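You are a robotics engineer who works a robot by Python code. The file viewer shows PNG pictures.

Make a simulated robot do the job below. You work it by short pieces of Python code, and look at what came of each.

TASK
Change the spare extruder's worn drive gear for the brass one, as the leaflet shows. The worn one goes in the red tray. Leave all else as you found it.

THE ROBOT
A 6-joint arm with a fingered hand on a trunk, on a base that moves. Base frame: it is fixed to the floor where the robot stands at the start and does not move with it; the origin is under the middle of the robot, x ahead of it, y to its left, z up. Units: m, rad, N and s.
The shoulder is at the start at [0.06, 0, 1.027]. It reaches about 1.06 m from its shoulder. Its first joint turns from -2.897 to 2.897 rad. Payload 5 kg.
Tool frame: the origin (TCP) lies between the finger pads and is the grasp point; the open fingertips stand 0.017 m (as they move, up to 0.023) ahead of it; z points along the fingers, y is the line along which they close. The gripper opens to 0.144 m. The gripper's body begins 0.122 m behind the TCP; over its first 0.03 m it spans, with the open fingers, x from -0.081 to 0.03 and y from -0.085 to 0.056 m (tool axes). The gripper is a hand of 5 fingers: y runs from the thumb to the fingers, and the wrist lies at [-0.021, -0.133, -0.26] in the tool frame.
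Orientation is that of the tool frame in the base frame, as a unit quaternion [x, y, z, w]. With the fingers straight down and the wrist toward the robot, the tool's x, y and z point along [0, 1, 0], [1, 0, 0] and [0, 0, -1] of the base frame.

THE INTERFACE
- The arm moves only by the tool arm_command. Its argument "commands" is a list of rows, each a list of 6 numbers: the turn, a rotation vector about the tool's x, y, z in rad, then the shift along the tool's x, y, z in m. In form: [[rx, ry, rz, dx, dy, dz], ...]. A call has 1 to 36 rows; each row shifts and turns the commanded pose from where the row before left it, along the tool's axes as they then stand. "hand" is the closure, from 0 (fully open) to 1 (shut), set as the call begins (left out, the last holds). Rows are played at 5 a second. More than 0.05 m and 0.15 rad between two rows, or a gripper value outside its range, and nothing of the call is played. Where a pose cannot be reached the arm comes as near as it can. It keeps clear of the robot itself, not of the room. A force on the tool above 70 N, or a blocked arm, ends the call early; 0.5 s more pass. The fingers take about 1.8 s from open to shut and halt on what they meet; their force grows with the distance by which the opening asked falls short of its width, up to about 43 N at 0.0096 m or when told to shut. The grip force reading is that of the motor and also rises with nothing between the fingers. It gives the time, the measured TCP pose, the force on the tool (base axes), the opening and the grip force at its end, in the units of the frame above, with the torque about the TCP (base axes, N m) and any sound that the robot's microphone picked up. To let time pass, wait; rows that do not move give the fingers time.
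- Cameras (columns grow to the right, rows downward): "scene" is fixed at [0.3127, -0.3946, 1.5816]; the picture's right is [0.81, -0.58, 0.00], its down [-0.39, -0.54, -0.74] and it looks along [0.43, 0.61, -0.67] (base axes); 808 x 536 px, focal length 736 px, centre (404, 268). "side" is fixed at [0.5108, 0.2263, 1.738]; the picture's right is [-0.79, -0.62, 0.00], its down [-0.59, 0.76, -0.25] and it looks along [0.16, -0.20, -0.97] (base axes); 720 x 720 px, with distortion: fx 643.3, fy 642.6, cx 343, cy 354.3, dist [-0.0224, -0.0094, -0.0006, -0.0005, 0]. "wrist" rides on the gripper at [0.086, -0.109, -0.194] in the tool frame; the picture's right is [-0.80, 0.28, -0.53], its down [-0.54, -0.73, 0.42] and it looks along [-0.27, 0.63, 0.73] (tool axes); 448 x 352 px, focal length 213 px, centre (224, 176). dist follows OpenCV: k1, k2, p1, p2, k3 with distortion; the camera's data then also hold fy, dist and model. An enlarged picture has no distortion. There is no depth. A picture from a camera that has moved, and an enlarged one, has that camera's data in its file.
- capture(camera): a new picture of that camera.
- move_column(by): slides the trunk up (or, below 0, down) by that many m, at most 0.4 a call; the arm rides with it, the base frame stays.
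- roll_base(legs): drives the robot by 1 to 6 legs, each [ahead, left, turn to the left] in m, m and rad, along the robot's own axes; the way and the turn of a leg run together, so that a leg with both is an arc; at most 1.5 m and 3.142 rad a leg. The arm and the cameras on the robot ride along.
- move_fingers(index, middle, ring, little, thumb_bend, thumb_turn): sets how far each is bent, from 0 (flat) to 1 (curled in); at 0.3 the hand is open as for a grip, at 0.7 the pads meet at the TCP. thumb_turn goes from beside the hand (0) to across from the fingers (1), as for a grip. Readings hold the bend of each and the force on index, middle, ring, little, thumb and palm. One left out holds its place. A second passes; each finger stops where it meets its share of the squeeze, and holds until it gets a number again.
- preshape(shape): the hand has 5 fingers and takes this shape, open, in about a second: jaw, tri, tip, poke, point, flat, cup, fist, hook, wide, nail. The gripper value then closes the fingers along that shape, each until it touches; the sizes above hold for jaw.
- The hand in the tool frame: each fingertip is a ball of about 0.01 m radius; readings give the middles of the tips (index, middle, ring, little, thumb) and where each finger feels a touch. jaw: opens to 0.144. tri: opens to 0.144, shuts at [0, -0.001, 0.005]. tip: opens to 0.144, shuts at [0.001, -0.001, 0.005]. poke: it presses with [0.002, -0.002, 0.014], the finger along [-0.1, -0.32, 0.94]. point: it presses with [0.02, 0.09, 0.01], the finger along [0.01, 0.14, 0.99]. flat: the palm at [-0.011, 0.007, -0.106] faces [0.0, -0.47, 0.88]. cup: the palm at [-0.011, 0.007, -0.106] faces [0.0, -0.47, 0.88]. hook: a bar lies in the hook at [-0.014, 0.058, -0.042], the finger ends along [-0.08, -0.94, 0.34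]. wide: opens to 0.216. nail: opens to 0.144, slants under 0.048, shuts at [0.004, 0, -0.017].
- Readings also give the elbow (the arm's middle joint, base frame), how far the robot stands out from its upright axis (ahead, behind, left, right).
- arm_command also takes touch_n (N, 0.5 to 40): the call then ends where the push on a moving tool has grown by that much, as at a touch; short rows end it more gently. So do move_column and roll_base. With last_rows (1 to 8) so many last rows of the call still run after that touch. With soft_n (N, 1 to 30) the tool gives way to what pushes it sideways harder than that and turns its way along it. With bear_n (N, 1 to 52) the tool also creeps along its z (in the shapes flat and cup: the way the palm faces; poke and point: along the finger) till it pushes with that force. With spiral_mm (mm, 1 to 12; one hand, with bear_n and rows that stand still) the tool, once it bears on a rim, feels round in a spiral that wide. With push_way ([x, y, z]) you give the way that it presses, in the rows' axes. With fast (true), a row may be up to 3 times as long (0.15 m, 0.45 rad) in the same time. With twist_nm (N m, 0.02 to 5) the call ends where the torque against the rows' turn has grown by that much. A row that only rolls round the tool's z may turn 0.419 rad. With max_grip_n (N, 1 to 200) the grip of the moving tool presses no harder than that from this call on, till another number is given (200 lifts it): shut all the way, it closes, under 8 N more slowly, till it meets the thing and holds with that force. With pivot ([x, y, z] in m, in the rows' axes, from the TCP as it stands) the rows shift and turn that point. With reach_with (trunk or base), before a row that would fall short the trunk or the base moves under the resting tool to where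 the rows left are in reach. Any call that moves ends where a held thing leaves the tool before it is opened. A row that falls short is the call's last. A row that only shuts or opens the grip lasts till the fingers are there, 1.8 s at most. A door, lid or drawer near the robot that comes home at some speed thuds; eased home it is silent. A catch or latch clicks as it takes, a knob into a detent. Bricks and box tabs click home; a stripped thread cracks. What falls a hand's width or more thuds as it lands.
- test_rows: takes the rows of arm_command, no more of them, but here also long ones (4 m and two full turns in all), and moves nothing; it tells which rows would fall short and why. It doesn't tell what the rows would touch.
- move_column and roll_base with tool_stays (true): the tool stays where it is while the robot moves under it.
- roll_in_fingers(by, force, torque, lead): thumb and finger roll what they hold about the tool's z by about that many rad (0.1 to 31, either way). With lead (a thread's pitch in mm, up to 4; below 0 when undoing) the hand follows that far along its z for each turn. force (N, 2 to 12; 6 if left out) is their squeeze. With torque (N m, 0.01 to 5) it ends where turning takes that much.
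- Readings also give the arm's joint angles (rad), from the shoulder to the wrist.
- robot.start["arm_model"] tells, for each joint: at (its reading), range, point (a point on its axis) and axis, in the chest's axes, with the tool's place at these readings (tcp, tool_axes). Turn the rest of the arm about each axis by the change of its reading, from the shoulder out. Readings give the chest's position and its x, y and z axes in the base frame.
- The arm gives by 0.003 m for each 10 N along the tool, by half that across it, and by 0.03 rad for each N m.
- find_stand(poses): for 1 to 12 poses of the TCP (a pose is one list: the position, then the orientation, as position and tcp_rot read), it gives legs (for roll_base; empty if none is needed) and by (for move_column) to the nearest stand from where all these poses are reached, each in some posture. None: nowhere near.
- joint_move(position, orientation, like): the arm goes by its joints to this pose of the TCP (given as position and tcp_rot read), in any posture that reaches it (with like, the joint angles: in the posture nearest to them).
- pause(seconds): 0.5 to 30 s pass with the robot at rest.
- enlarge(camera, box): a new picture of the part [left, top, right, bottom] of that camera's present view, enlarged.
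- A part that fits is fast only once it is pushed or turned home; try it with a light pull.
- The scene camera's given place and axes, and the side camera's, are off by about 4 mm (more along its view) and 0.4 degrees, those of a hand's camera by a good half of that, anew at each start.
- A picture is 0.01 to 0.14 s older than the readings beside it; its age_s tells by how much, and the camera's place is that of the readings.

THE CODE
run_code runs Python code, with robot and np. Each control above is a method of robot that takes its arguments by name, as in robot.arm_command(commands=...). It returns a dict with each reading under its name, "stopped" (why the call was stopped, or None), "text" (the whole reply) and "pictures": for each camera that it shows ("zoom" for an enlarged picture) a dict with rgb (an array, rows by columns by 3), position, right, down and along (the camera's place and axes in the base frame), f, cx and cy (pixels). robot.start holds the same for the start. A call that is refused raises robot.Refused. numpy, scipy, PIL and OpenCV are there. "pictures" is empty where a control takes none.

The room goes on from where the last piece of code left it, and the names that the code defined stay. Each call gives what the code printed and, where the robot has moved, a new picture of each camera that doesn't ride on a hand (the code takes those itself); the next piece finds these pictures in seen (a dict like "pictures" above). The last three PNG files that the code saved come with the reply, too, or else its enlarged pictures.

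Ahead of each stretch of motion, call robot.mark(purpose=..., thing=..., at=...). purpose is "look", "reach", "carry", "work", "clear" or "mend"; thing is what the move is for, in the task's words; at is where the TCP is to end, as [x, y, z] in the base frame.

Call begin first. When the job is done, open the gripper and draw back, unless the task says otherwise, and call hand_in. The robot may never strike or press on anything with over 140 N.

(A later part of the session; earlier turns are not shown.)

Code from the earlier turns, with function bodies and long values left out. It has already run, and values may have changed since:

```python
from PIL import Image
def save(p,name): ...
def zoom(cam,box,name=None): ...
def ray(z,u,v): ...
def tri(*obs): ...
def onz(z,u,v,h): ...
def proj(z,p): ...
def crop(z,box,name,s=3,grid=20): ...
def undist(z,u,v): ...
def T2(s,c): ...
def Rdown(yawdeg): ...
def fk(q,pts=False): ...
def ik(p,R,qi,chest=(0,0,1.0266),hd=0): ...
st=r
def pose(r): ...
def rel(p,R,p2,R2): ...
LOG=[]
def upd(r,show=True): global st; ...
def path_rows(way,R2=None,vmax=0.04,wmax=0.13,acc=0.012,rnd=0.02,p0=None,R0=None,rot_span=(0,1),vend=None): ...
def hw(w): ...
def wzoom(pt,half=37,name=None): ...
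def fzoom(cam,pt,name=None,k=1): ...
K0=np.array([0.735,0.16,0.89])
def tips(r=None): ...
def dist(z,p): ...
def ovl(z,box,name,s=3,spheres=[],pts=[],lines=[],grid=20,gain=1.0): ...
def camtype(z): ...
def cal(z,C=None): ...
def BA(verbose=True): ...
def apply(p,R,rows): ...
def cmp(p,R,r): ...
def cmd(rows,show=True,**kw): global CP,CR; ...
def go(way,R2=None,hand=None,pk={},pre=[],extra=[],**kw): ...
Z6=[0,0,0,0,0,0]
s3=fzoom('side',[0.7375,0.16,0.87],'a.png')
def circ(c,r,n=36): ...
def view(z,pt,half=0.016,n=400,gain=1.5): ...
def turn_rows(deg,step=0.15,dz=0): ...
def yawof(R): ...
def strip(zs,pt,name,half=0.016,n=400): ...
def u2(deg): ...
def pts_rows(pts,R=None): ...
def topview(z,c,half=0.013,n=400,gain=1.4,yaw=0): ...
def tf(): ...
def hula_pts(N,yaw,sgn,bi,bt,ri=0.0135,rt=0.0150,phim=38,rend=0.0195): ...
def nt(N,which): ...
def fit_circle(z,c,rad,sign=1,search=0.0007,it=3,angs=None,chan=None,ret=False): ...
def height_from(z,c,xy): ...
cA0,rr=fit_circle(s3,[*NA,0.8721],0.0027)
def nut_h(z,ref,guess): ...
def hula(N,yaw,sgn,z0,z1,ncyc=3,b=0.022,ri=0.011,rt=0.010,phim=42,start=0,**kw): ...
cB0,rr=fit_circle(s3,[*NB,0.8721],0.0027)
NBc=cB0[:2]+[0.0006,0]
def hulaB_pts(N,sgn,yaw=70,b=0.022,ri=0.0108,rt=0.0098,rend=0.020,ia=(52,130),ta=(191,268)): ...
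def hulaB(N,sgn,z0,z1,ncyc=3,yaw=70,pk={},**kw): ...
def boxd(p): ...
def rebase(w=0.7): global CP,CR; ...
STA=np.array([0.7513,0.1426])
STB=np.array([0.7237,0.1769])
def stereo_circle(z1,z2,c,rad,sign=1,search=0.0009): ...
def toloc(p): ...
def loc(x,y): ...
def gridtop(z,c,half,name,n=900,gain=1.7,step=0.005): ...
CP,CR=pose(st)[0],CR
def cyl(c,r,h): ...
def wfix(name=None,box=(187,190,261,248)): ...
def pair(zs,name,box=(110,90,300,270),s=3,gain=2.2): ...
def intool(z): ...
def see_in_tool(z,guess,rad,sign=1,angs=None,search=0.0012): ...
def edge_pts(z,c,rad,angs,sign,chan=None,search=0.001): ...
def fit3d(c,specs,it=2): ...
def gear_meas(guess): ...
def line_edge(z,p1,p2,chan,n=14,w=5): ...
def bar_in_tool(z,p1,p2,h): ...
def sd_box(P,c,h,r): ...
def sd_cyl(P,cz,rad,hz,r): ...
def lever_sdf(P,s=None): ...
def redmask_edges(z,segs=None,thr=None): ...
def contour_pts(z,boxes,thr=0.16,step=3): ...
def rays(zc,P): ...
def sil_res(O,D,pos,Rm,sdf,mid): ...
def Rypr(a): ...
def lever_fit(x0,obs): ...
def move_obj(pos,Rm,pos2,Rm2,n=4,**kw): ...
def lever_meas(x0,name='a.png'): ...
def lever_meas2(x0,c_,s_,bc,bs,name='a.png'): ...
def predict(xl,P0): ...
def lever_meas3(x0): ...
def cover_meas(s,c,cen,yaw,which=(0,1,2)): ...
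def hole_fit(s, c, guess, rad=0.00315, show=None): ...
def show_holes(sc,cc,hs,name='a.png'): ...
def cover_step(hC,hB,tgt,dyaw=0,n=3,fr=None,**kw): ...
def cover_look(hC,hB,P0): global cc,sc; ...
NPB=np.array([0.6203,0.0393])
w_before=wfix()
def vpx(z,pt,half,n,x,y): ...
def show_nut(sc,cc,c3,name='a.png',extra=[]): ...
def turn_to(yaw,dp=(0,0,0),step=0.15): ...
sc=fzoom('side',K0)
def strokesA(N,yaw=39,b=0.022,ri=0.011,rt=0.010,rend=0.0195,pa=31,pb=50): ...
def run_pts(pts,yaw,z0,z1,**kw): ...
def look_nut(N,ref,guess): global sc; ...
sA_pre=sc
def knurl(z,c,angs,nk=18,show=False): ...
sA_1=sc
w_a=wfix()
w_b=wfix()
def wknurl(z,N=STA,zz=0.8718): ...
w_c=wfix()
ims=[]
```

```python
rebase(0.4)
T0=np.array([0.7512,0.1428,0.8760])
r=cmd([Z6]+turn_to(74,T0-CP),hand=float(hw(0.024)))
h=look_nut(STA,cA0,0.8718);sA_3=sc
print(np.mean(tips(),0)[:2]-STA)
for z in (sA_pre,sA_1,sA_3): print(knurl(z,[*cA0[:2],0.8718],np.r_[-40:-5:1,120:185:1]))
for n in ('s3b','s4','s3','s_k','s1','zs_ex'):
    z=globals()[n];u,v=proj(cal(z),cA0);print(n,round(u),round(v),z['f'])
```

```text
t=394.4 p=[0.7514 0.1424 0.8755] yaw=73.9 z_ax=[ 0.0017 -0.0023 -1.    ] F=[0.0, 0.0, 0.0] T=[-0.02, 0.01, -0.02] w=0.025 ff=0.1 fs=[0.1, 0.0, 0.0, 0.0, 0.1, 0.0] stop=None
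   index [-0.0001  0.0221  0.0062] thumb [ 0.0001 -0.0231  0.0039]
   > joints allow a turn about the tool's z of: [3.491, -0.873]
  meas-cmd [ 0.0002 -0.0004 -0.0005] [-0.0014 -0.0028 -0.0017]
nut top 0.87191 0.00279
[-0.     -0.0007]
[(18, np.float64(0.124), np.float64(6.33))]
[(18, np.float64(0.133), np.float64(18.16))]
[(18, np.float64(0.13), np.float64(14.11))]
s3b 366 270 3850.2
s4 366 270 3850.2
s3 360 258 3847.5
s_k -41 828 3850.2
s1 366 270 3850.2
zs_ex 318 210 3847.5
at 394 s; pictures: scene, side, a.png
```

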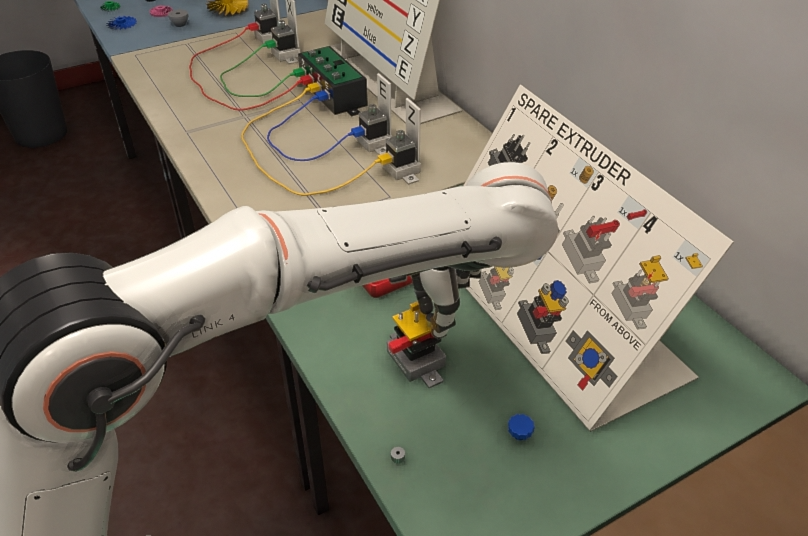

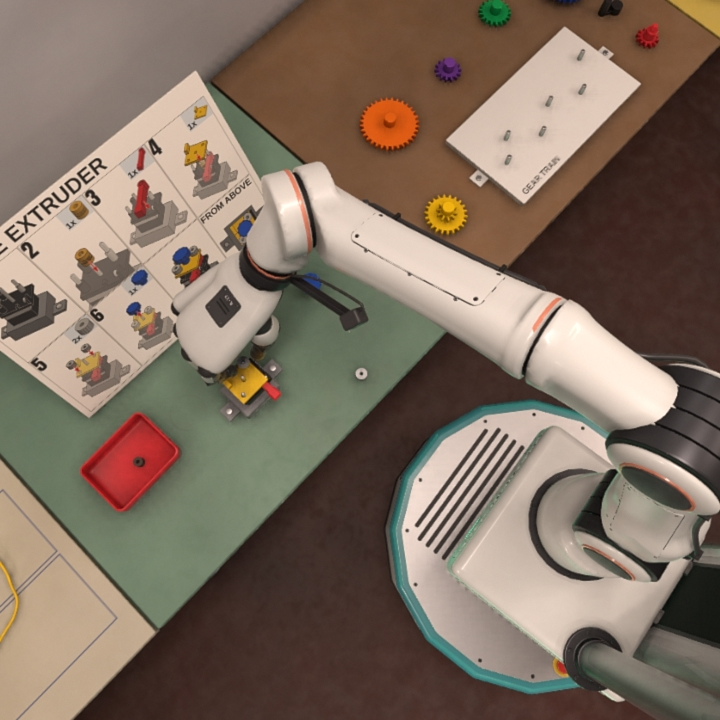

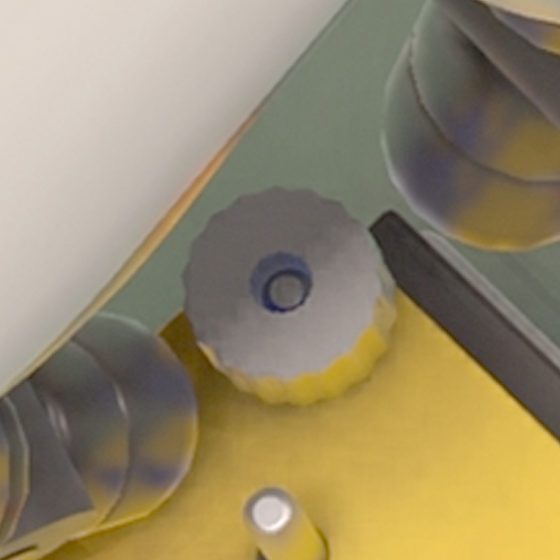

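```python
def nut_rel(z,ref):
    c,rr=fit_circle(z,[*ref[:2],0.8718],0.00279,search=0.0005)
    s,rs=fit_circle(z,[*ref[:2],0.868],0.0015,sign=-1,search=0.0004)
    return round(height_from(z,c,s[:2]),5),round(rr,5),np.round(s,5),round(rs,5),round(height_from(z,c,ref[:2]),5)
for n in ('s3','sA_pre','sA_1','sA_3'): print(n,nut_rel(globals()[n],cA0))
for n in ('s3','s3b','s4'): print(n,'B',nut_rel(globals()[n],cB0))
Image.fromarray(np.hstack([topview(z,[*cA0[:2],0.8718],half=0.012,n=400,gain=1.6) for z in (s3,sA_pre,sA_3)])).save('a.png')
print(knurl(s3,[*cA0[:2],0.8718],np.r_[-40:-5:1,120:185:1]))
```

```text
s3 (np.float64(0.87122), np.float64(0.00278), array([0.7516, 0.1426, 0.868 ]), np.float64(0.0015), np.float64(0.87211))
sA_pre (np.float64(0.87126), np.float64(0.00279), array([0.7515, 0.1426, 0.868 ]), np.float64(0.00149), np.float64(0.87192))
sA_1 (np.float64(0.87122), np.float64(0.00279), array([0.7515, 0.1426, 0.868 ]), np.float64(0.00149), np.float64(0.87186))
sA_3 (np.float64(0.87126), np.float64(0.00279), array([0.7515, 0.1426, 0.868 ]), np.float64(0.00147), np.float64(0.8719))
s3 B (np.float64(0.87129), np.float64(0.00278), array([0.7239, 0.1767, 0.868 ]), np.float64(0.00152), np.float64(0.87208))
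s3b B (np.float64(0.87123), np.float64(0.00278), array([0.7238, 0.1767, 0.868 ]), np.float64(0.00152), np.float64(0.87176))
s4 B (np.float64(0.87125), np.float64(0.00278), array([0.7238, 0.1767, 0.868 ]), np.float64(0.00152), np.float64(0.87179))
[(18, np.float64(0.155), np.float64(3.95))]
at 394 s; pictures: a.png
```

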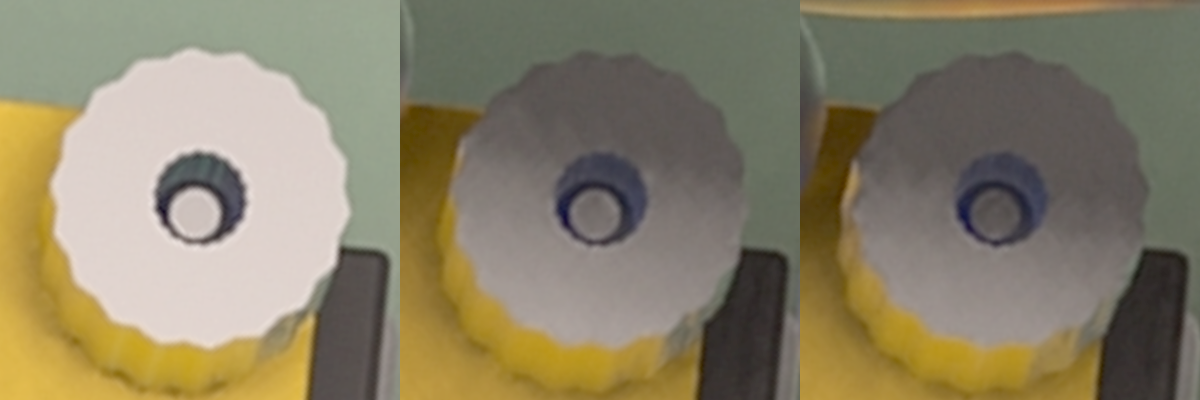

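```python
robot.mark(purpose='reach',thing='second thumb nut',at=[0.6205,0.0395,0.798])
rebase(0.7)
p=CP.copy()
r=go([[p[0],p[1],0.908],[0.66,0.07,0.895],[*NPB,0.85],[*NPB,0.822]],Rdown(85),hand=hw(0.028),pk=dict(rnd=[0.012,0.04,0.02],acc=0.008,vend=0.006,rot_span=(0.2,0.85)))
print(np.mean(tips(),0)[:2]-NPB)
d=np.r_[NPB-np.mean(tips(),0)[:2],0]*0.8
dz=0.7965-pose(st)[0][2]
pts=[CP+d*min(1,f*3)+[0,0,dz*f] for f in (0.17,0.42,0.66,0.83,0.93,1)]
r=cmd(pts_rows(pts),touch_n=2.5)
print(np.mean(tips(),0)[:2]-NPB)
sn=fzoom('side',[*NPB,0.79]);cn=fzoom('scene',[*NPB,0.79]);wn=wzoom(np.array([*NPB,0.795]),half=30)
Image.fromarray(np.hstack([view(z,np.array([*NPB,0.795]),half=0.03,n=400,gain=1.8) for z in (sn,cn,wn)])).save('a.png')
```

```text
t=397.6 p=[0.6202 0.0405 0.8209] yaw=85.1 z_ax=[-0.0021 -0.0019 -1.    ] F=[0.0, 1.0, 0.0] T=[-0.02, -0.01, 0.0] w=0.0281 ff=0.0 fs=[0.0, 0.0, 0.0, 0.0, 0.1, 0.0] stop=None
   index [0.0001 0.0239 0.0072] thumb [-0.0003 -0.0255  0.0036]
   > joints allow a turn about the tool's z of: [1.222, -0.524]
  meas-cmd [-0.0001  0.0012 -0.0011] [-0.0019  0.0021  0.0012]
[-0.0001  0.0004]
t=399.4 p=[0.618  0.0378 0.7989] yaw=85.1 z_ax=[-0.0021 -0.0019 -1.    ] F=[-0.3, -0.6, 0.3] T=[0.01, 0.03, 0.0] w=0.0281 ff=0.0 fs=[0.1, 0.1, 0.0, 0.0, 0.0, 0.1] stop=None
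   index [0.0001 0.0239 0.0072] thumb [-0.0003 -0.0255  0.0036]
   > joints allow a turn about the tool's z of: [1.047, -0.698]
  meas-cmd [-0.0024 -0.0012  0.0013] [-0.0019  0.0021  0.0012]
[-0.0023 -0.0023]
at 399 s; pictures: scene, side, a.png
```

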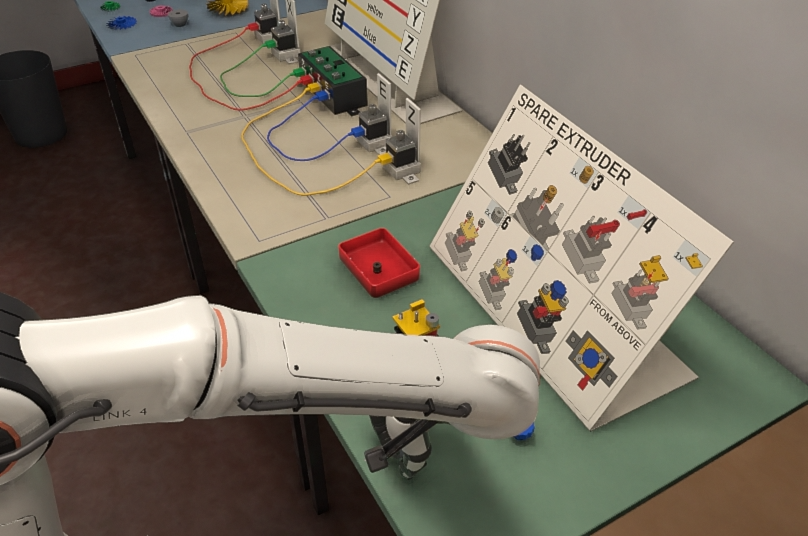

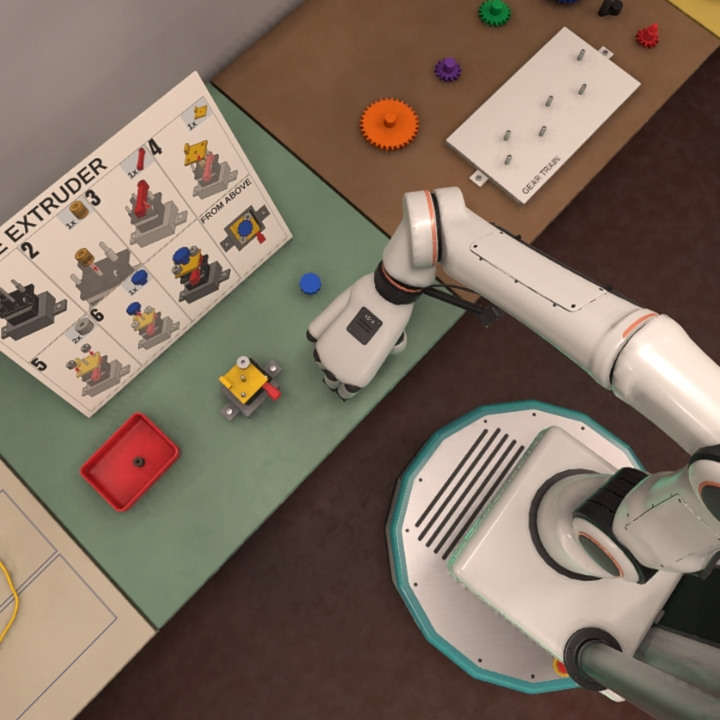

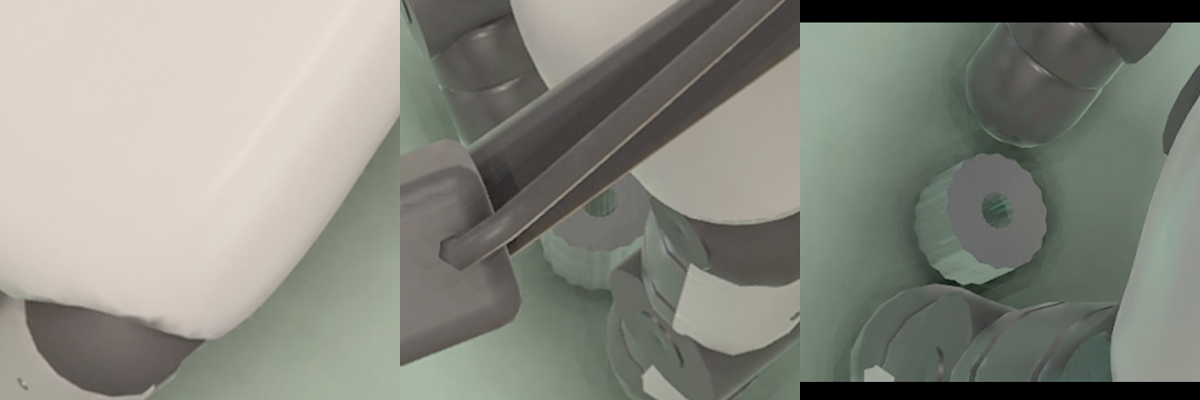

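```python
wq=wfix()
def nut_tool(z,ztop):
    p,R=z['tool'];g=p+R@[0,0,0];g[2]=ztop
    best=None
    for dx in (-0.002,0,0.002):
        for dy in (-0.002,0,0.002):
            c,rr=fit_circle(z,g+[dx,dy,0],0.0028,search=0.0012,chan=[1,-0.3,0]);c,rr=fit_circle(z,c,0.0028,search=0.0005,chan=[1,-0.3,0])
            if best is None or abs(rr-0.00278)<abs(best[1]-0.00278): best=(c,rr)
    c,rr=best;return R.T@(c-p),rr
print('A gripped',nut_tool(w_before,0.7948))
print('B now',nut_tool(wq,0.7948))
Image.fromarray(np.hstack([(255*(z['rgb']/255.)**(1/1.8)).astype(np.uint8) for z in (w_before,wq)])).save('a.png')
```

```text
A gripped (array([-0.0002,  0.0002,  0.0042]), np.float64(0.002735002503755446))
B now (array([-0.0024,  0.0001,  0.0041]), np.float64(0.002744212406216764))
at 399 s; pictures: a.png
```

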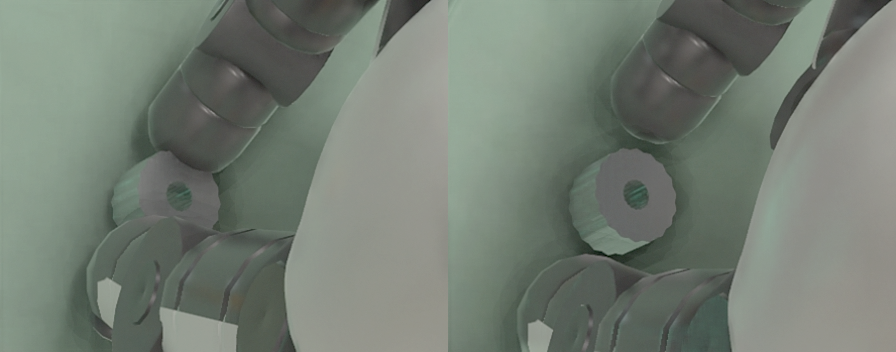

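```python
rows=pts_rows([CP+[0.002,-0.0001,-0.0003]])+[Z6]*4
r=cmd(rows,hand=1.0,max_grip_n=7)
wq=wfix();print('B now',nut_tool(wq,0.7948))
Image.fromarray(np.hstack([(255*(z['rgb']/255.)**(1/1.8)).astype(np.uint8) for z in (w_before,wq)])).save('a.png')
```

```text
t=400.9 p=[0.6203 0.0396 0.7982] yaw=85.1 z_ax=[-0.0021 -0.0019 -1.    ] F=[-0.2, -1.1, 0.2] T=[-0.01, -0.01, 0.01] w=0.0117 ff=6.8 fs=[6.5, 0.0, 0.0, 0.1, 6.5, 0.0] stop=None
   index [0.0015 0.0166 0.0059] thumb [ 0.0002 -0.0166  0.0046]
   > mean force: [0.03, 0.06, 0.85]
   > touch: [[0.0021, 0.0085, 0.0055], -, -, -, [0.0004, -0.0083, 0.0048]]
   > joints allow a turn about the tool's z of: [1.047, -0.698]
  meas-cmd [-0.0021  0.0007  0.0009] [-0.0019  0.0021  0.0012]
B now (array([ 0.0013, -0.0019,  0.0034]), np.float64(0.002772902364791646))
at 401 s; pictures: scene, side, a.png
```

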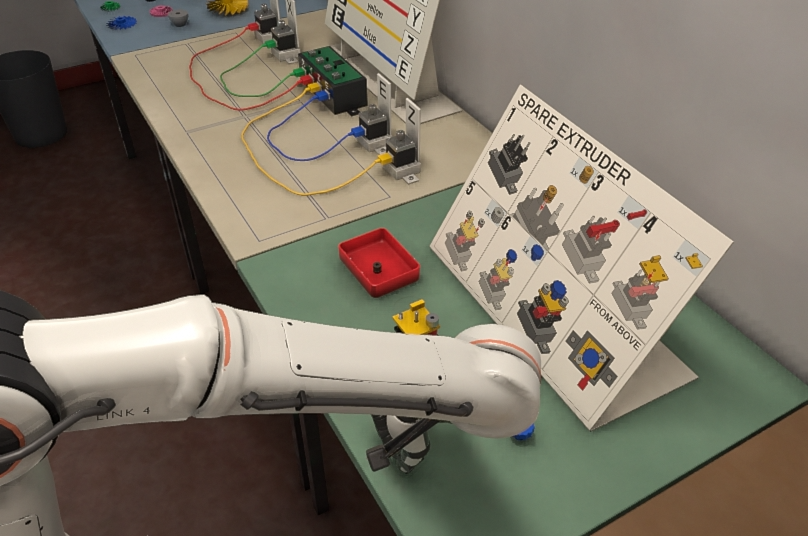

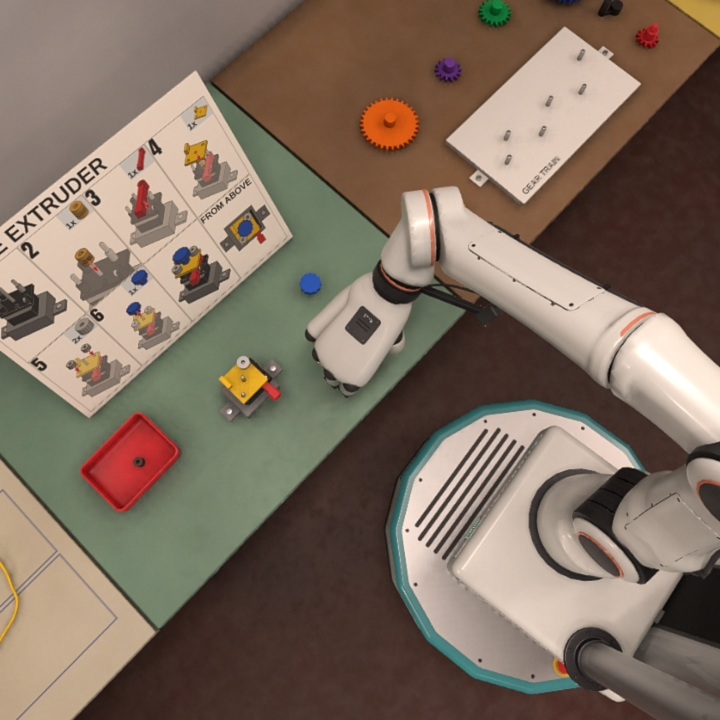

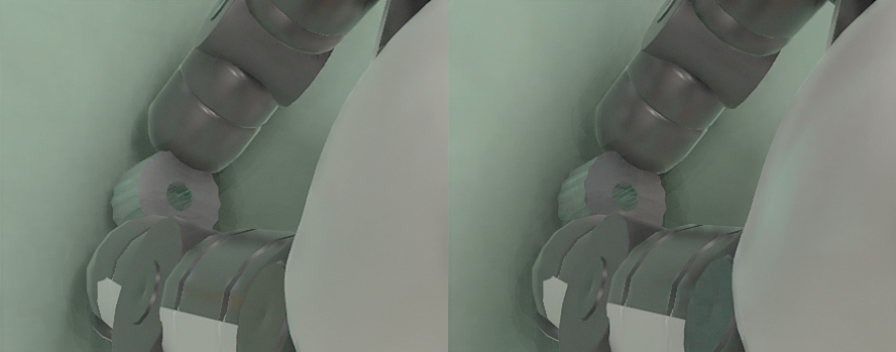

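```python
robot.mark(purpose='carry',thing='second thumb nut onto the near stud',at=[0.7243,0.1770,0.878])
rebase(0.8)
T=np.r_[STB+[0.0005,0.0001],0.888]
r=go([[CP[0],CP[1],0.85],[0.67,0.125,0.903],[T[0],T[1],0.903],T],Rdown(85),pk=dict(rnd=[0.025,0.04,0.012],acc=0.008,vend=0.005))
pm,Rm=pose(st)
sc=fzoom('side',K0);cc=fzoom('scene',[0.735,0.16,0.88]);w_after=wfix()
pt=np.array([*STB,0.878])
ims=[view(z,pt,half=0.025,n=560,gain=1.8) for z in (sc,cc)]
Image.fromarray(np.hstack(ims)).save('b.png')
Image.fromarray(np.hstack([(255*(z['rgb']/255.)**(1/1.8)).astype(np.uint8) for z in (wq,w_after)])).save('a.png')
```

```text
t=404.1 p=[0.7247 0.1776 0.8851] yaw=85.1 z_ax=[-0.0021 -0.0019 -1.    ] F=[0.1, 0.1, 0.3] T=[0.0, -0.04, 0.01] w=0.0115 ff=6.9 fs=[6.3, 0.0, 0.0, 0.1, 6.1, 0.0] stop=None
   index [0.0015 0.0166 0.0059] thumb [ 0.0002 -0.0166  0.0046]
   > touch: [[0.0016, 0.0085, 0.006], -, -, -, [-0.0001, -0.008, 0.0049]]
   > joints allow a turn about the tool's z of: [3.665, -0.873]
  meas-cmd [ 0.0005  0.0006 -0.0029] [-0.0019  0.0021  0.0012]
at 404 s; pictures: scene, side, b.png, a.png
```

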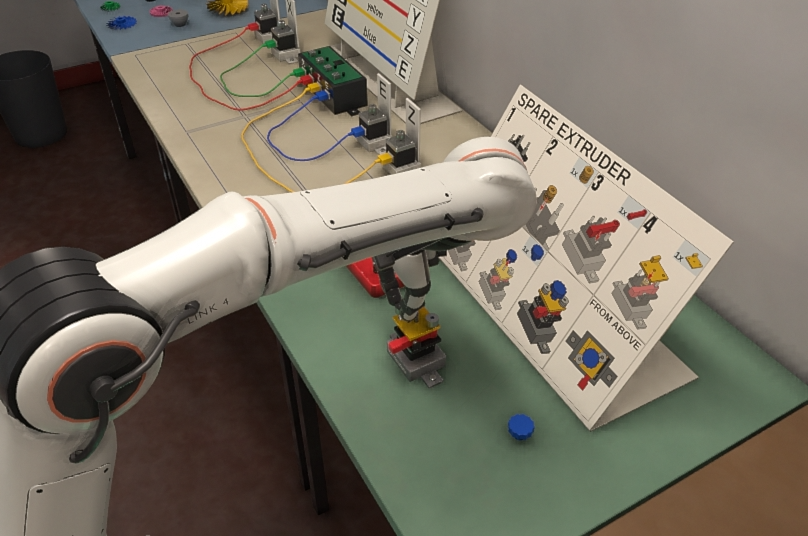

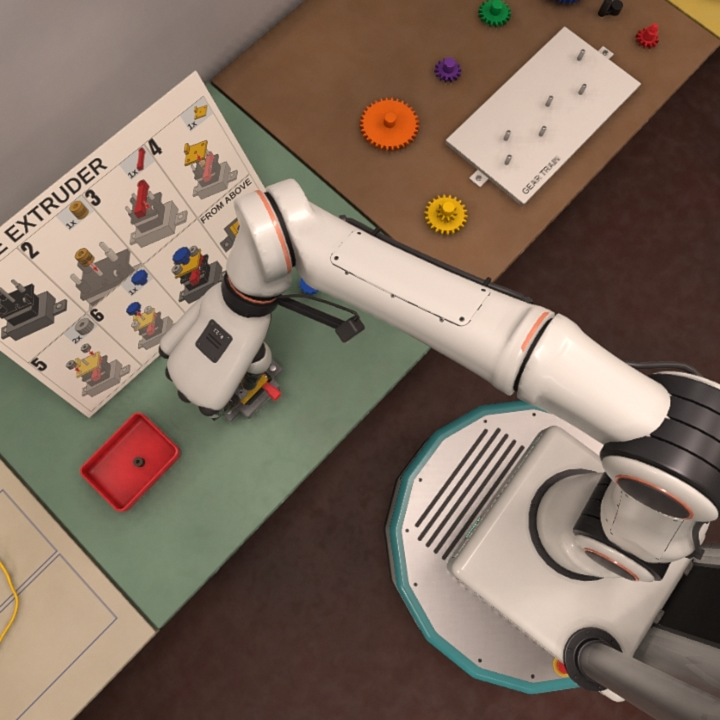

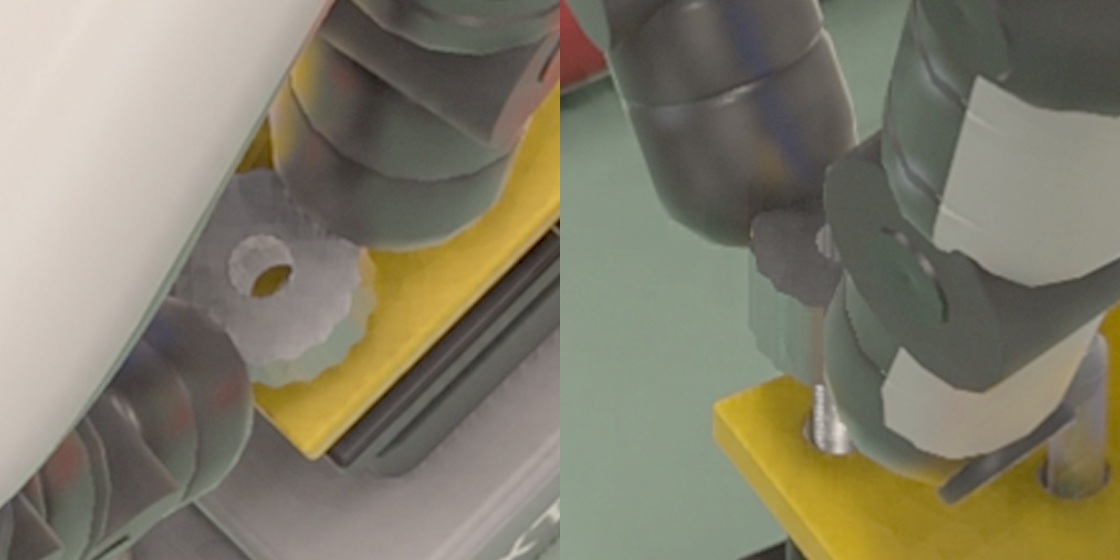

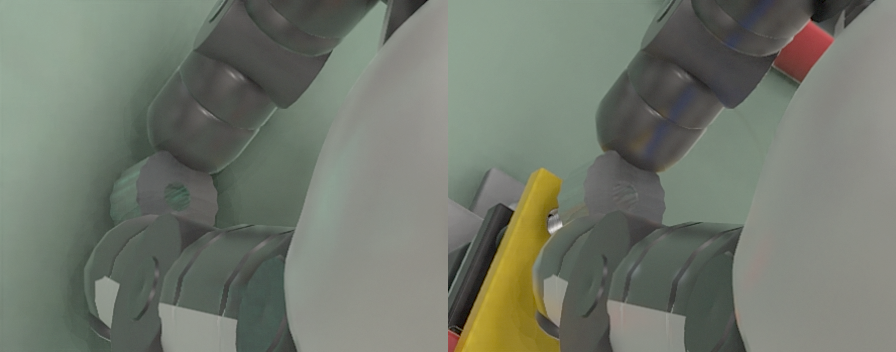

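```python
a=vpx(sc,pt,0.025,560,261,266);b=vpx(cc,pt,0.025,560,848-560,241)
c3,res=tri((cal(sc),*a),(cal(cc),*b));print(c3,res,c3[:2]-STB)
print(fit_circle(sc,c3,0.0028,sign=-1,search=0.0005,angs=np.r_[-60:100:5]))
show_nut(sc,cc,c3)
```

```text
[0.7248 0.1772 0.8819] [array([ 0., -0.,  0.]), array([-0.,  0., -0.])] [0.0011 0.0003]
(array([0.7248, 0.1772, 0.8819]), np.float64(0.0028769541773096276))
at 404 s; pictures: a.png
```

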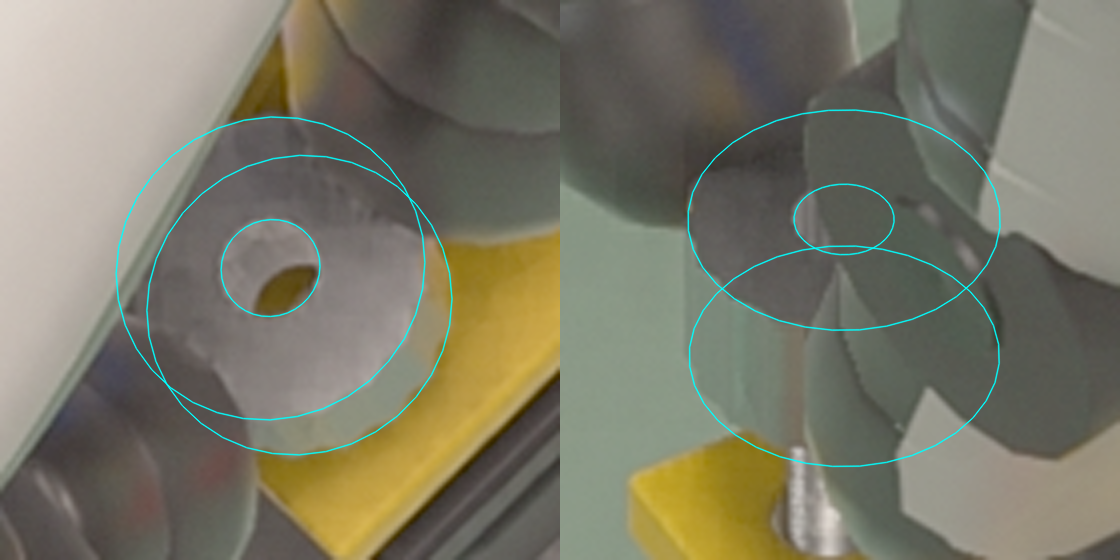

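```python
offB=c3-pose(st)[0]
d=np.array([-0.0009,-0.0003,0])
pts=[CP+d+[0,0,-0.0001],CP+d+[0,0,-0.0015],CP+d+[0,0,-0.004],CP+d+[0,0,-0.006],CP+d+[0,0,-0.0078],CP+d+[0,0,-0.0095]]
r=cmd(pts_rows(pts),touch_n=2.5)
sc=fzoom('side',K0);cc=fzoom('scene',[0.735,0.16,0.88])
g=pose(st)[0]+offB;print(g,g[:2]-STB)
show_nut(sc,cc,np.r_[STB,0.8752])
```

```text
t=406.3 p=[0.7232 0.1764 0.8793] yaw=85.1 z_ax=[-0.0021 -0.0019 -1.    ] F=[-0.5, 1.5, 1.4] T=[0.0, 0.03, 0.03] w=0.0112 ff=7.0 fs=[7.2, 0.1, 0.0, 0.0, 5.8, 0.0] stop=stopped in row 6: the force on the tool changed by as much as was asked; the commanded pose now lies on the row's line, as far along as the tool got
   index [0.0008 0.0167 0.0061] thumb [ 0.0004 -0.0157  0.0037]
   > touch: [[0.0008, 0.0087, 0.0062], -, -, -, [-0.0003, -0.0068, 0.0047]]
   > joints allow a turn about the tool's z of: [3.665, -0.873]
   > stopped in row 6: the force on the tool changed by as much as was asked; the commanded pose now lies on the row's line, as far along as the tool got
  meas-cmd [-0.0001 -0.0003  0.    ] [-0.0019  0.0021  0.0012]
[0.7233 0.176  0.8761] [-0.0004 -0.0009]
at 406 s; pictures: scene, side, a.png
```

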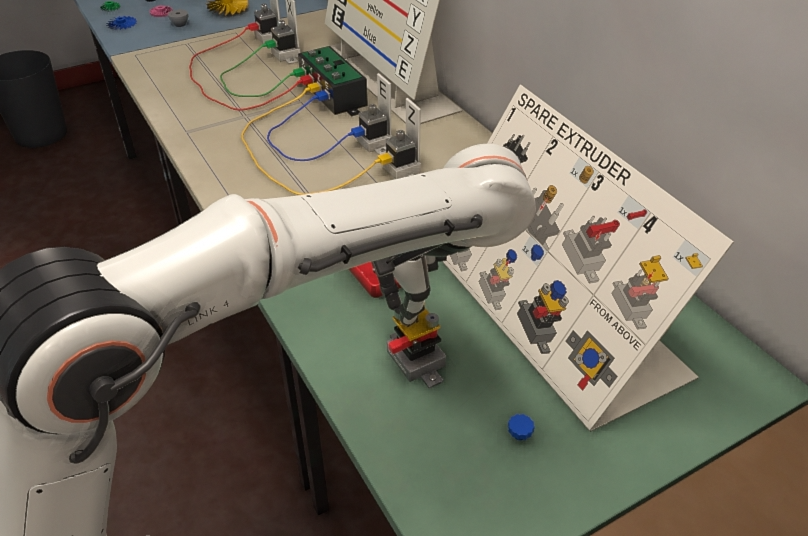

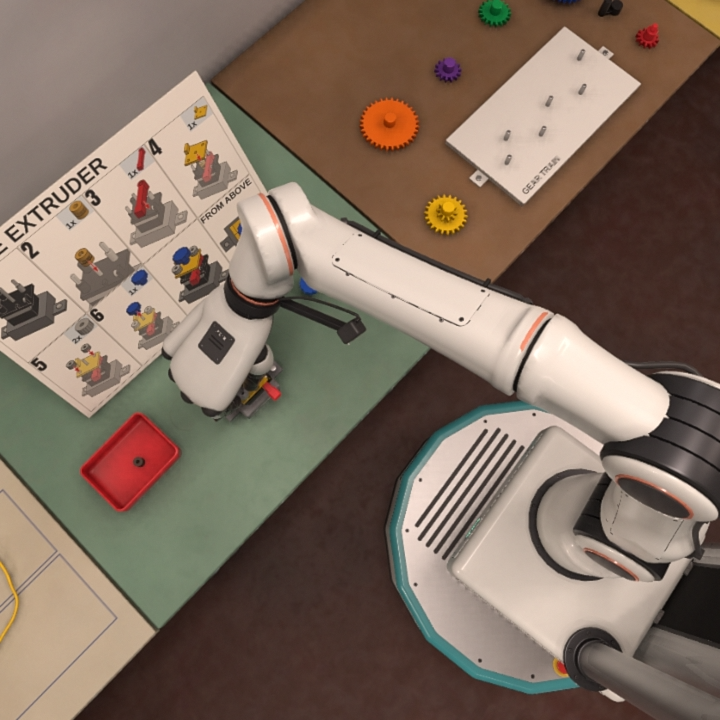

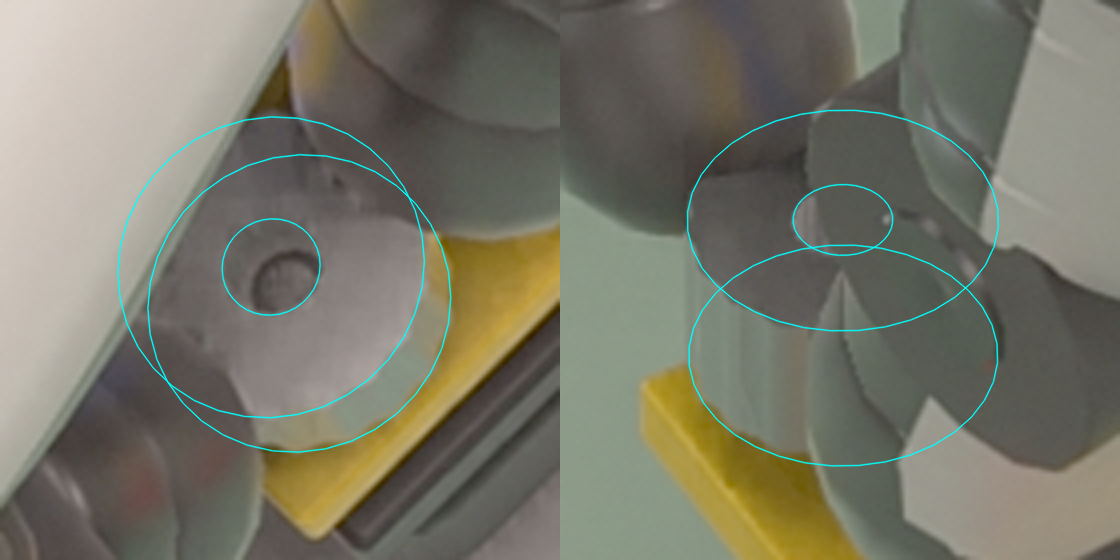

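```python
robot.mark(purpose='work',thing='second thumb nut: start the thread and run it down',at=[0.7243,0.1768,0.877])
r=cmd(turn_to(57,(0.0002,0.0005,-0.0004),step=0.12)+[Z6],twist_nm=0.12)
h=look_nut(STB,cB0,0.875)
print(np.round(np.array(hulaB_pts(NBc,-1))-NBc,4))
```

```text
t=407.9 p=[0.723  0.1765 0.8791] yaw=57.1 z_ax=[ 0.0006  0.0019 -1.    ] F=[-1.8, 0.9, 1.2] T=[0.02, -0.04, 0.01] w=0.0111 ff=6.9 fs=[6.5, 0.1, 0.0, 0.0, 6.4, 0.0] stop=None
   index [0.0008 0.0167 0.0061] thumb [-0.0006 -0.0179  0.0043]
   > touch: [[0.0009, 0.0091, 0.0055], -, -, -, [-0.0003, -0.0087, 0.0053]]
   > joints allow a turn about the tool's z of: [3.142, -1.222]
  meas-cmd [-0.0005 -0.0007  0.0002] [ 0.0019 -0.0006  0.002 ]
nut top 0.87491 0.0028
[[ 0.0068  0.0007]
 [ 0.0049  0.0104]
 [ 0.0012  0.0132]
 [-0.0022  0.0165]
 [-0.0121  0.0169]
 [-0.0162  0.0058]
 [-0.0204 -0.0054]
 [-0.0129 -0.0104]
 [-0.0077 -0.0099]
 [-0.0026 -0.0103]
 [ 0.0048 -0.0049]
 [ 0.0058 -0.0021]]
at 408 s; pictures: scene, side, a.png
```

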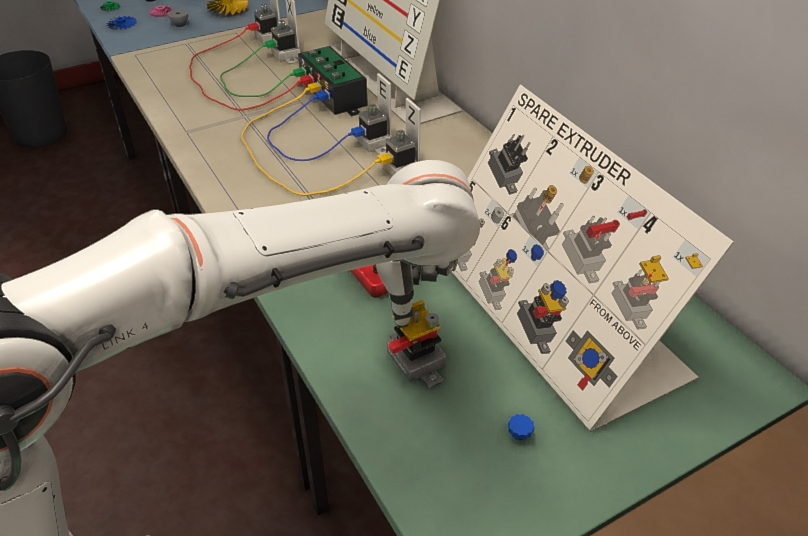

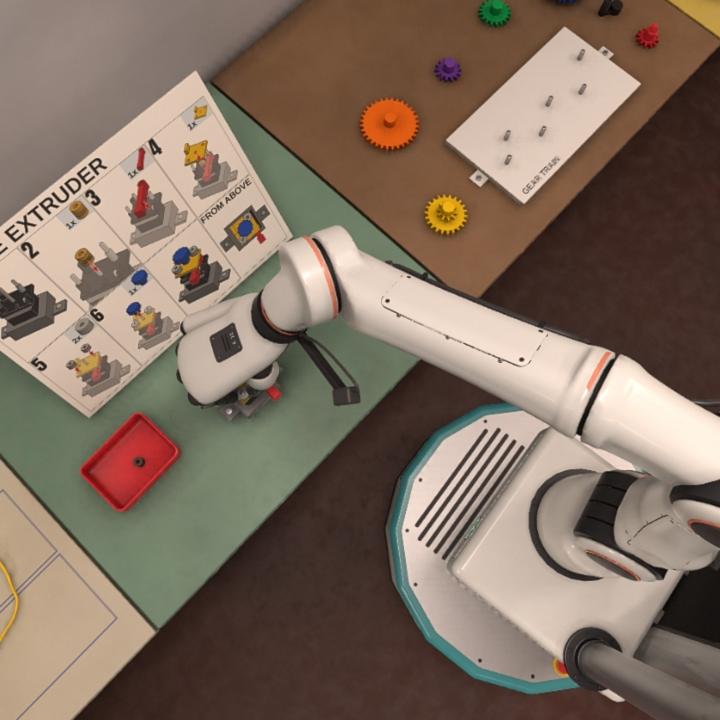

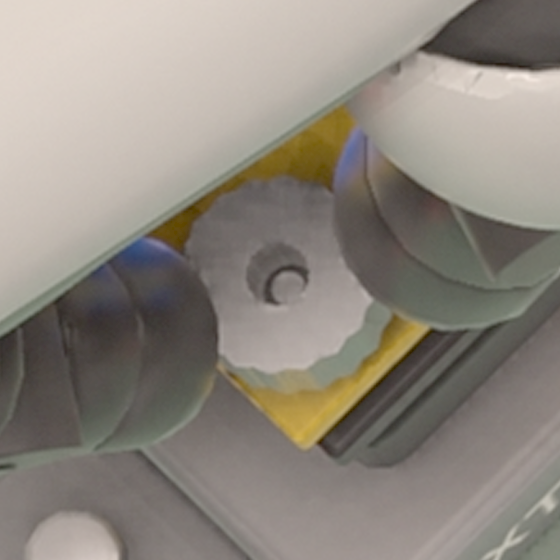

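```python
rebase(0.6)
pts=hulaB_pts(NBc,-1)*2
rows=[Z6];p,R=CP,CR
seq=[(NBc+[0.002,0],63.5)]+[(q,70) for q in pts]
for (q,yaw),z in zip(seq,np.linspace(0.8780,0.8773,len(seq))):
    q=np.r_[q,z];Rq=Rdown(yaw);rows.append(rel(p,R,q,Rq));p,R=q,Rq
r=cmd(rows,hand=float(hw(0.022)))
h=look_nut(STB,cB0,0.8745)
```

```text
t=414.3 p=[0.7313 0.1745 0.8783] yaw=70.3 z_ax=[-0.003  -0.0056 -1.    ] F=[0.5, -0.2, 0.4] T=[-0.03, -0.01, 0.0] w=0.0207 ff=0.1 fs=[0.0, 0.0, 0.0, 0.0, 0.0, 0.0] stop=None
   index [0.0008 0.019  0.0059] thumb [ 0.0005 -0.022   0.0037]
   > joints allow a turn about the tool's z of: [3.491, -1.047]
  meas-cmd [ 0.0012 -0.0002  0.001 ] [-0.0056  0.003   0.0053]
nut top 0.87443 0.00279
at 414 s; pictures: scene, side, a.png
```

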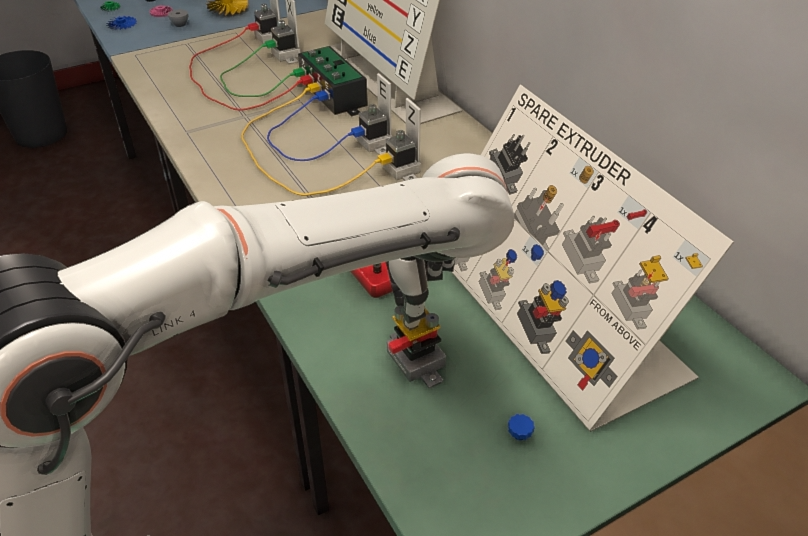

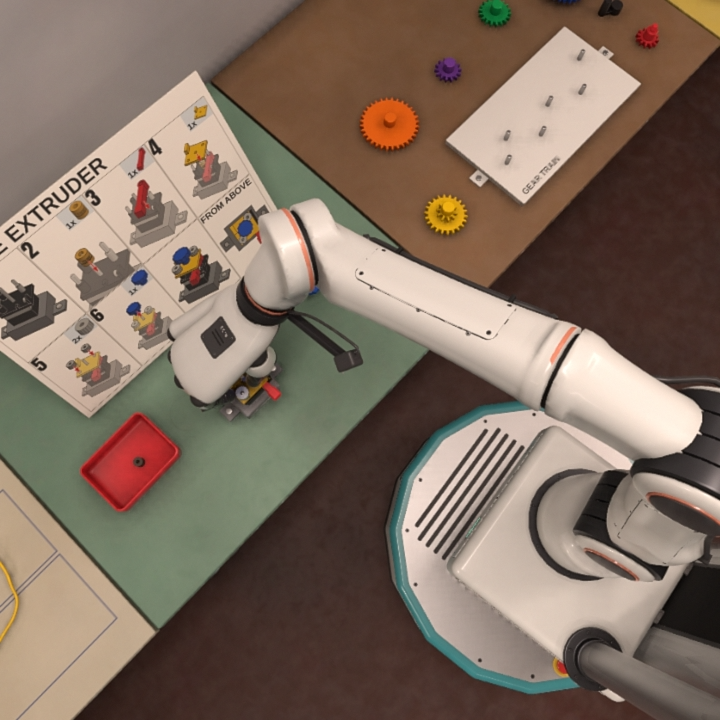

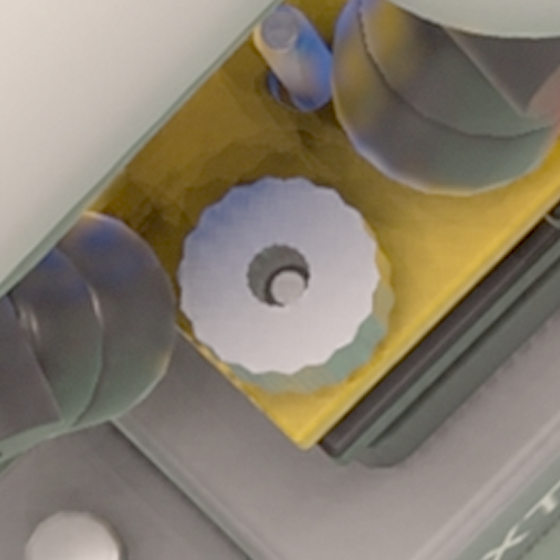

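```python
for k in range(6):
    rem=h-0.87178
    if rem<0.00008: break
    nc=int(min(3,np.ceil(rem/0.00024)))
    rebase(0.45)
    r=hulaB(NBc,-1,max(0.8764,h+0.0027),max(0.8763,h+0.0027-nc*0.00024),ncyc=nc)
    h0=h;h=look_nut(STB,cB0,max(0.8718,h-nc*0.00024))
    if h0-h<0.0001*nc or r['stopped']: break
```

```text
t=421.9 p=[0.73   0.1757 0.877 ] yaw=70.3 z_ax=[-0.003  -0.0056 -1.    ] F=[-0.4, -0.1, -0.2] T=[0.01, 0.0, -0.05] w=0.0238 ff=0.0 fs=[0.0, 0.1, 0.0, 0.1, 0.0, 0.0] stop=None
   index [0.0011 0.0199 0.0055] thumb [-0.0001 -0.0227  0.0043]
   > joints allow a turn about the tool's z of: [3.491, -1.047]
  meas-cmd [-0.0001  0.001   0.0006] [-0.0056  0.003   0.0053]
nut top 0.87384 0.00279
t=429.6 p=[0.7297 0.1759 0.8766] yaw=70.3 z_ax=[-0.003  -0.0056 -1.    ] F=[0.1, 0.3, -0.2] T=[0.0, -0.04, 0.03] w=0.0219 ff=0.0 fs=[0.0, 0.0, 0.0, 0.0, 0.0, 0.1] stop=None
   index [0.0011 0.0199 0.0055] thumb [-0.0003 -0.0223  0.0044]
   > joints allow a turn about the tool's z of: [3.491, -1.047]
  meas-cmd [-0.0004  0.0012  0.0003] [-0.0056  0.003   0.0053]
nut top 0.87319 0.0028
t=437.2 p=[0.7314 0.1743 0.8768] yaw=69.9 z_ax=[-0.002   0.0003 -1.    ] F=[-0.5, -0.7, 0.4] T=[-0.02, 0.01, 0.01] w=0.0211 ff=0.1 fs=[0.0, 0.0, 0.1, 0.1, 0.0, 0.1] stop=None
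   index [0.0005 0.0202 0.0064] thumb [-0.0003 -0.0223  0.0044]
   > joints allow a turn about the tool's z of: [3.491, -1.047]
  meas-cmd [ 0.0013 -0.0004  0.0005] [ 0.0003  0.002  -0.0026]
nut top 0.87261 0.0028
t=444.9 p=[0.7302 0.1772 0.8763] yaw=69.9 z_ax=[-0.002   0.0003 -1.    ] F=[0.2, 0.5, 0.7] T=[0.0, -0.01, -0.02] w=0.0212 ff=0.0 fs=[0.0, 0.0, 0.0, 0.1, 0.0, 0.1] stop=None
   index [0.0005 0.0202 0.0064] thumb [ 0.0002 -0.0225  0.0055]
   > joints allow a turn about the tool's z of: [3.491, -1.047]
  meas-cmd [0.0001 0.0025 0.    ] [ 0.0003  0.002  -0.0026]
nut top 0.87208 0.00279
t=450.0 p=[0.7325 0.1763 0.8764] yaw=69.9 z_ax=[-0.002   0.0003 -1.    ] F=[-0.1, -0.6, -0.4] T=[0.01, -0.01, -0.03] w=0.023 ff=0.0 fs=[0.1, 0.1, 0.1, 0.0, 0.0, 0.1] stop=None
   index [0.0013 0.0202 0.0061] thumb [ 0.0012 -0.0222  0.0031]
   > joints allow a turn about the tool's z of: [3.491, -1.047]
  meas-cmd [0.0024 0.0016 0.0001] [ 0.0003  0.002  -0.0026]
nut top 0.87181 0.00278
at 450 s; pictures: scene, side, a.png
```

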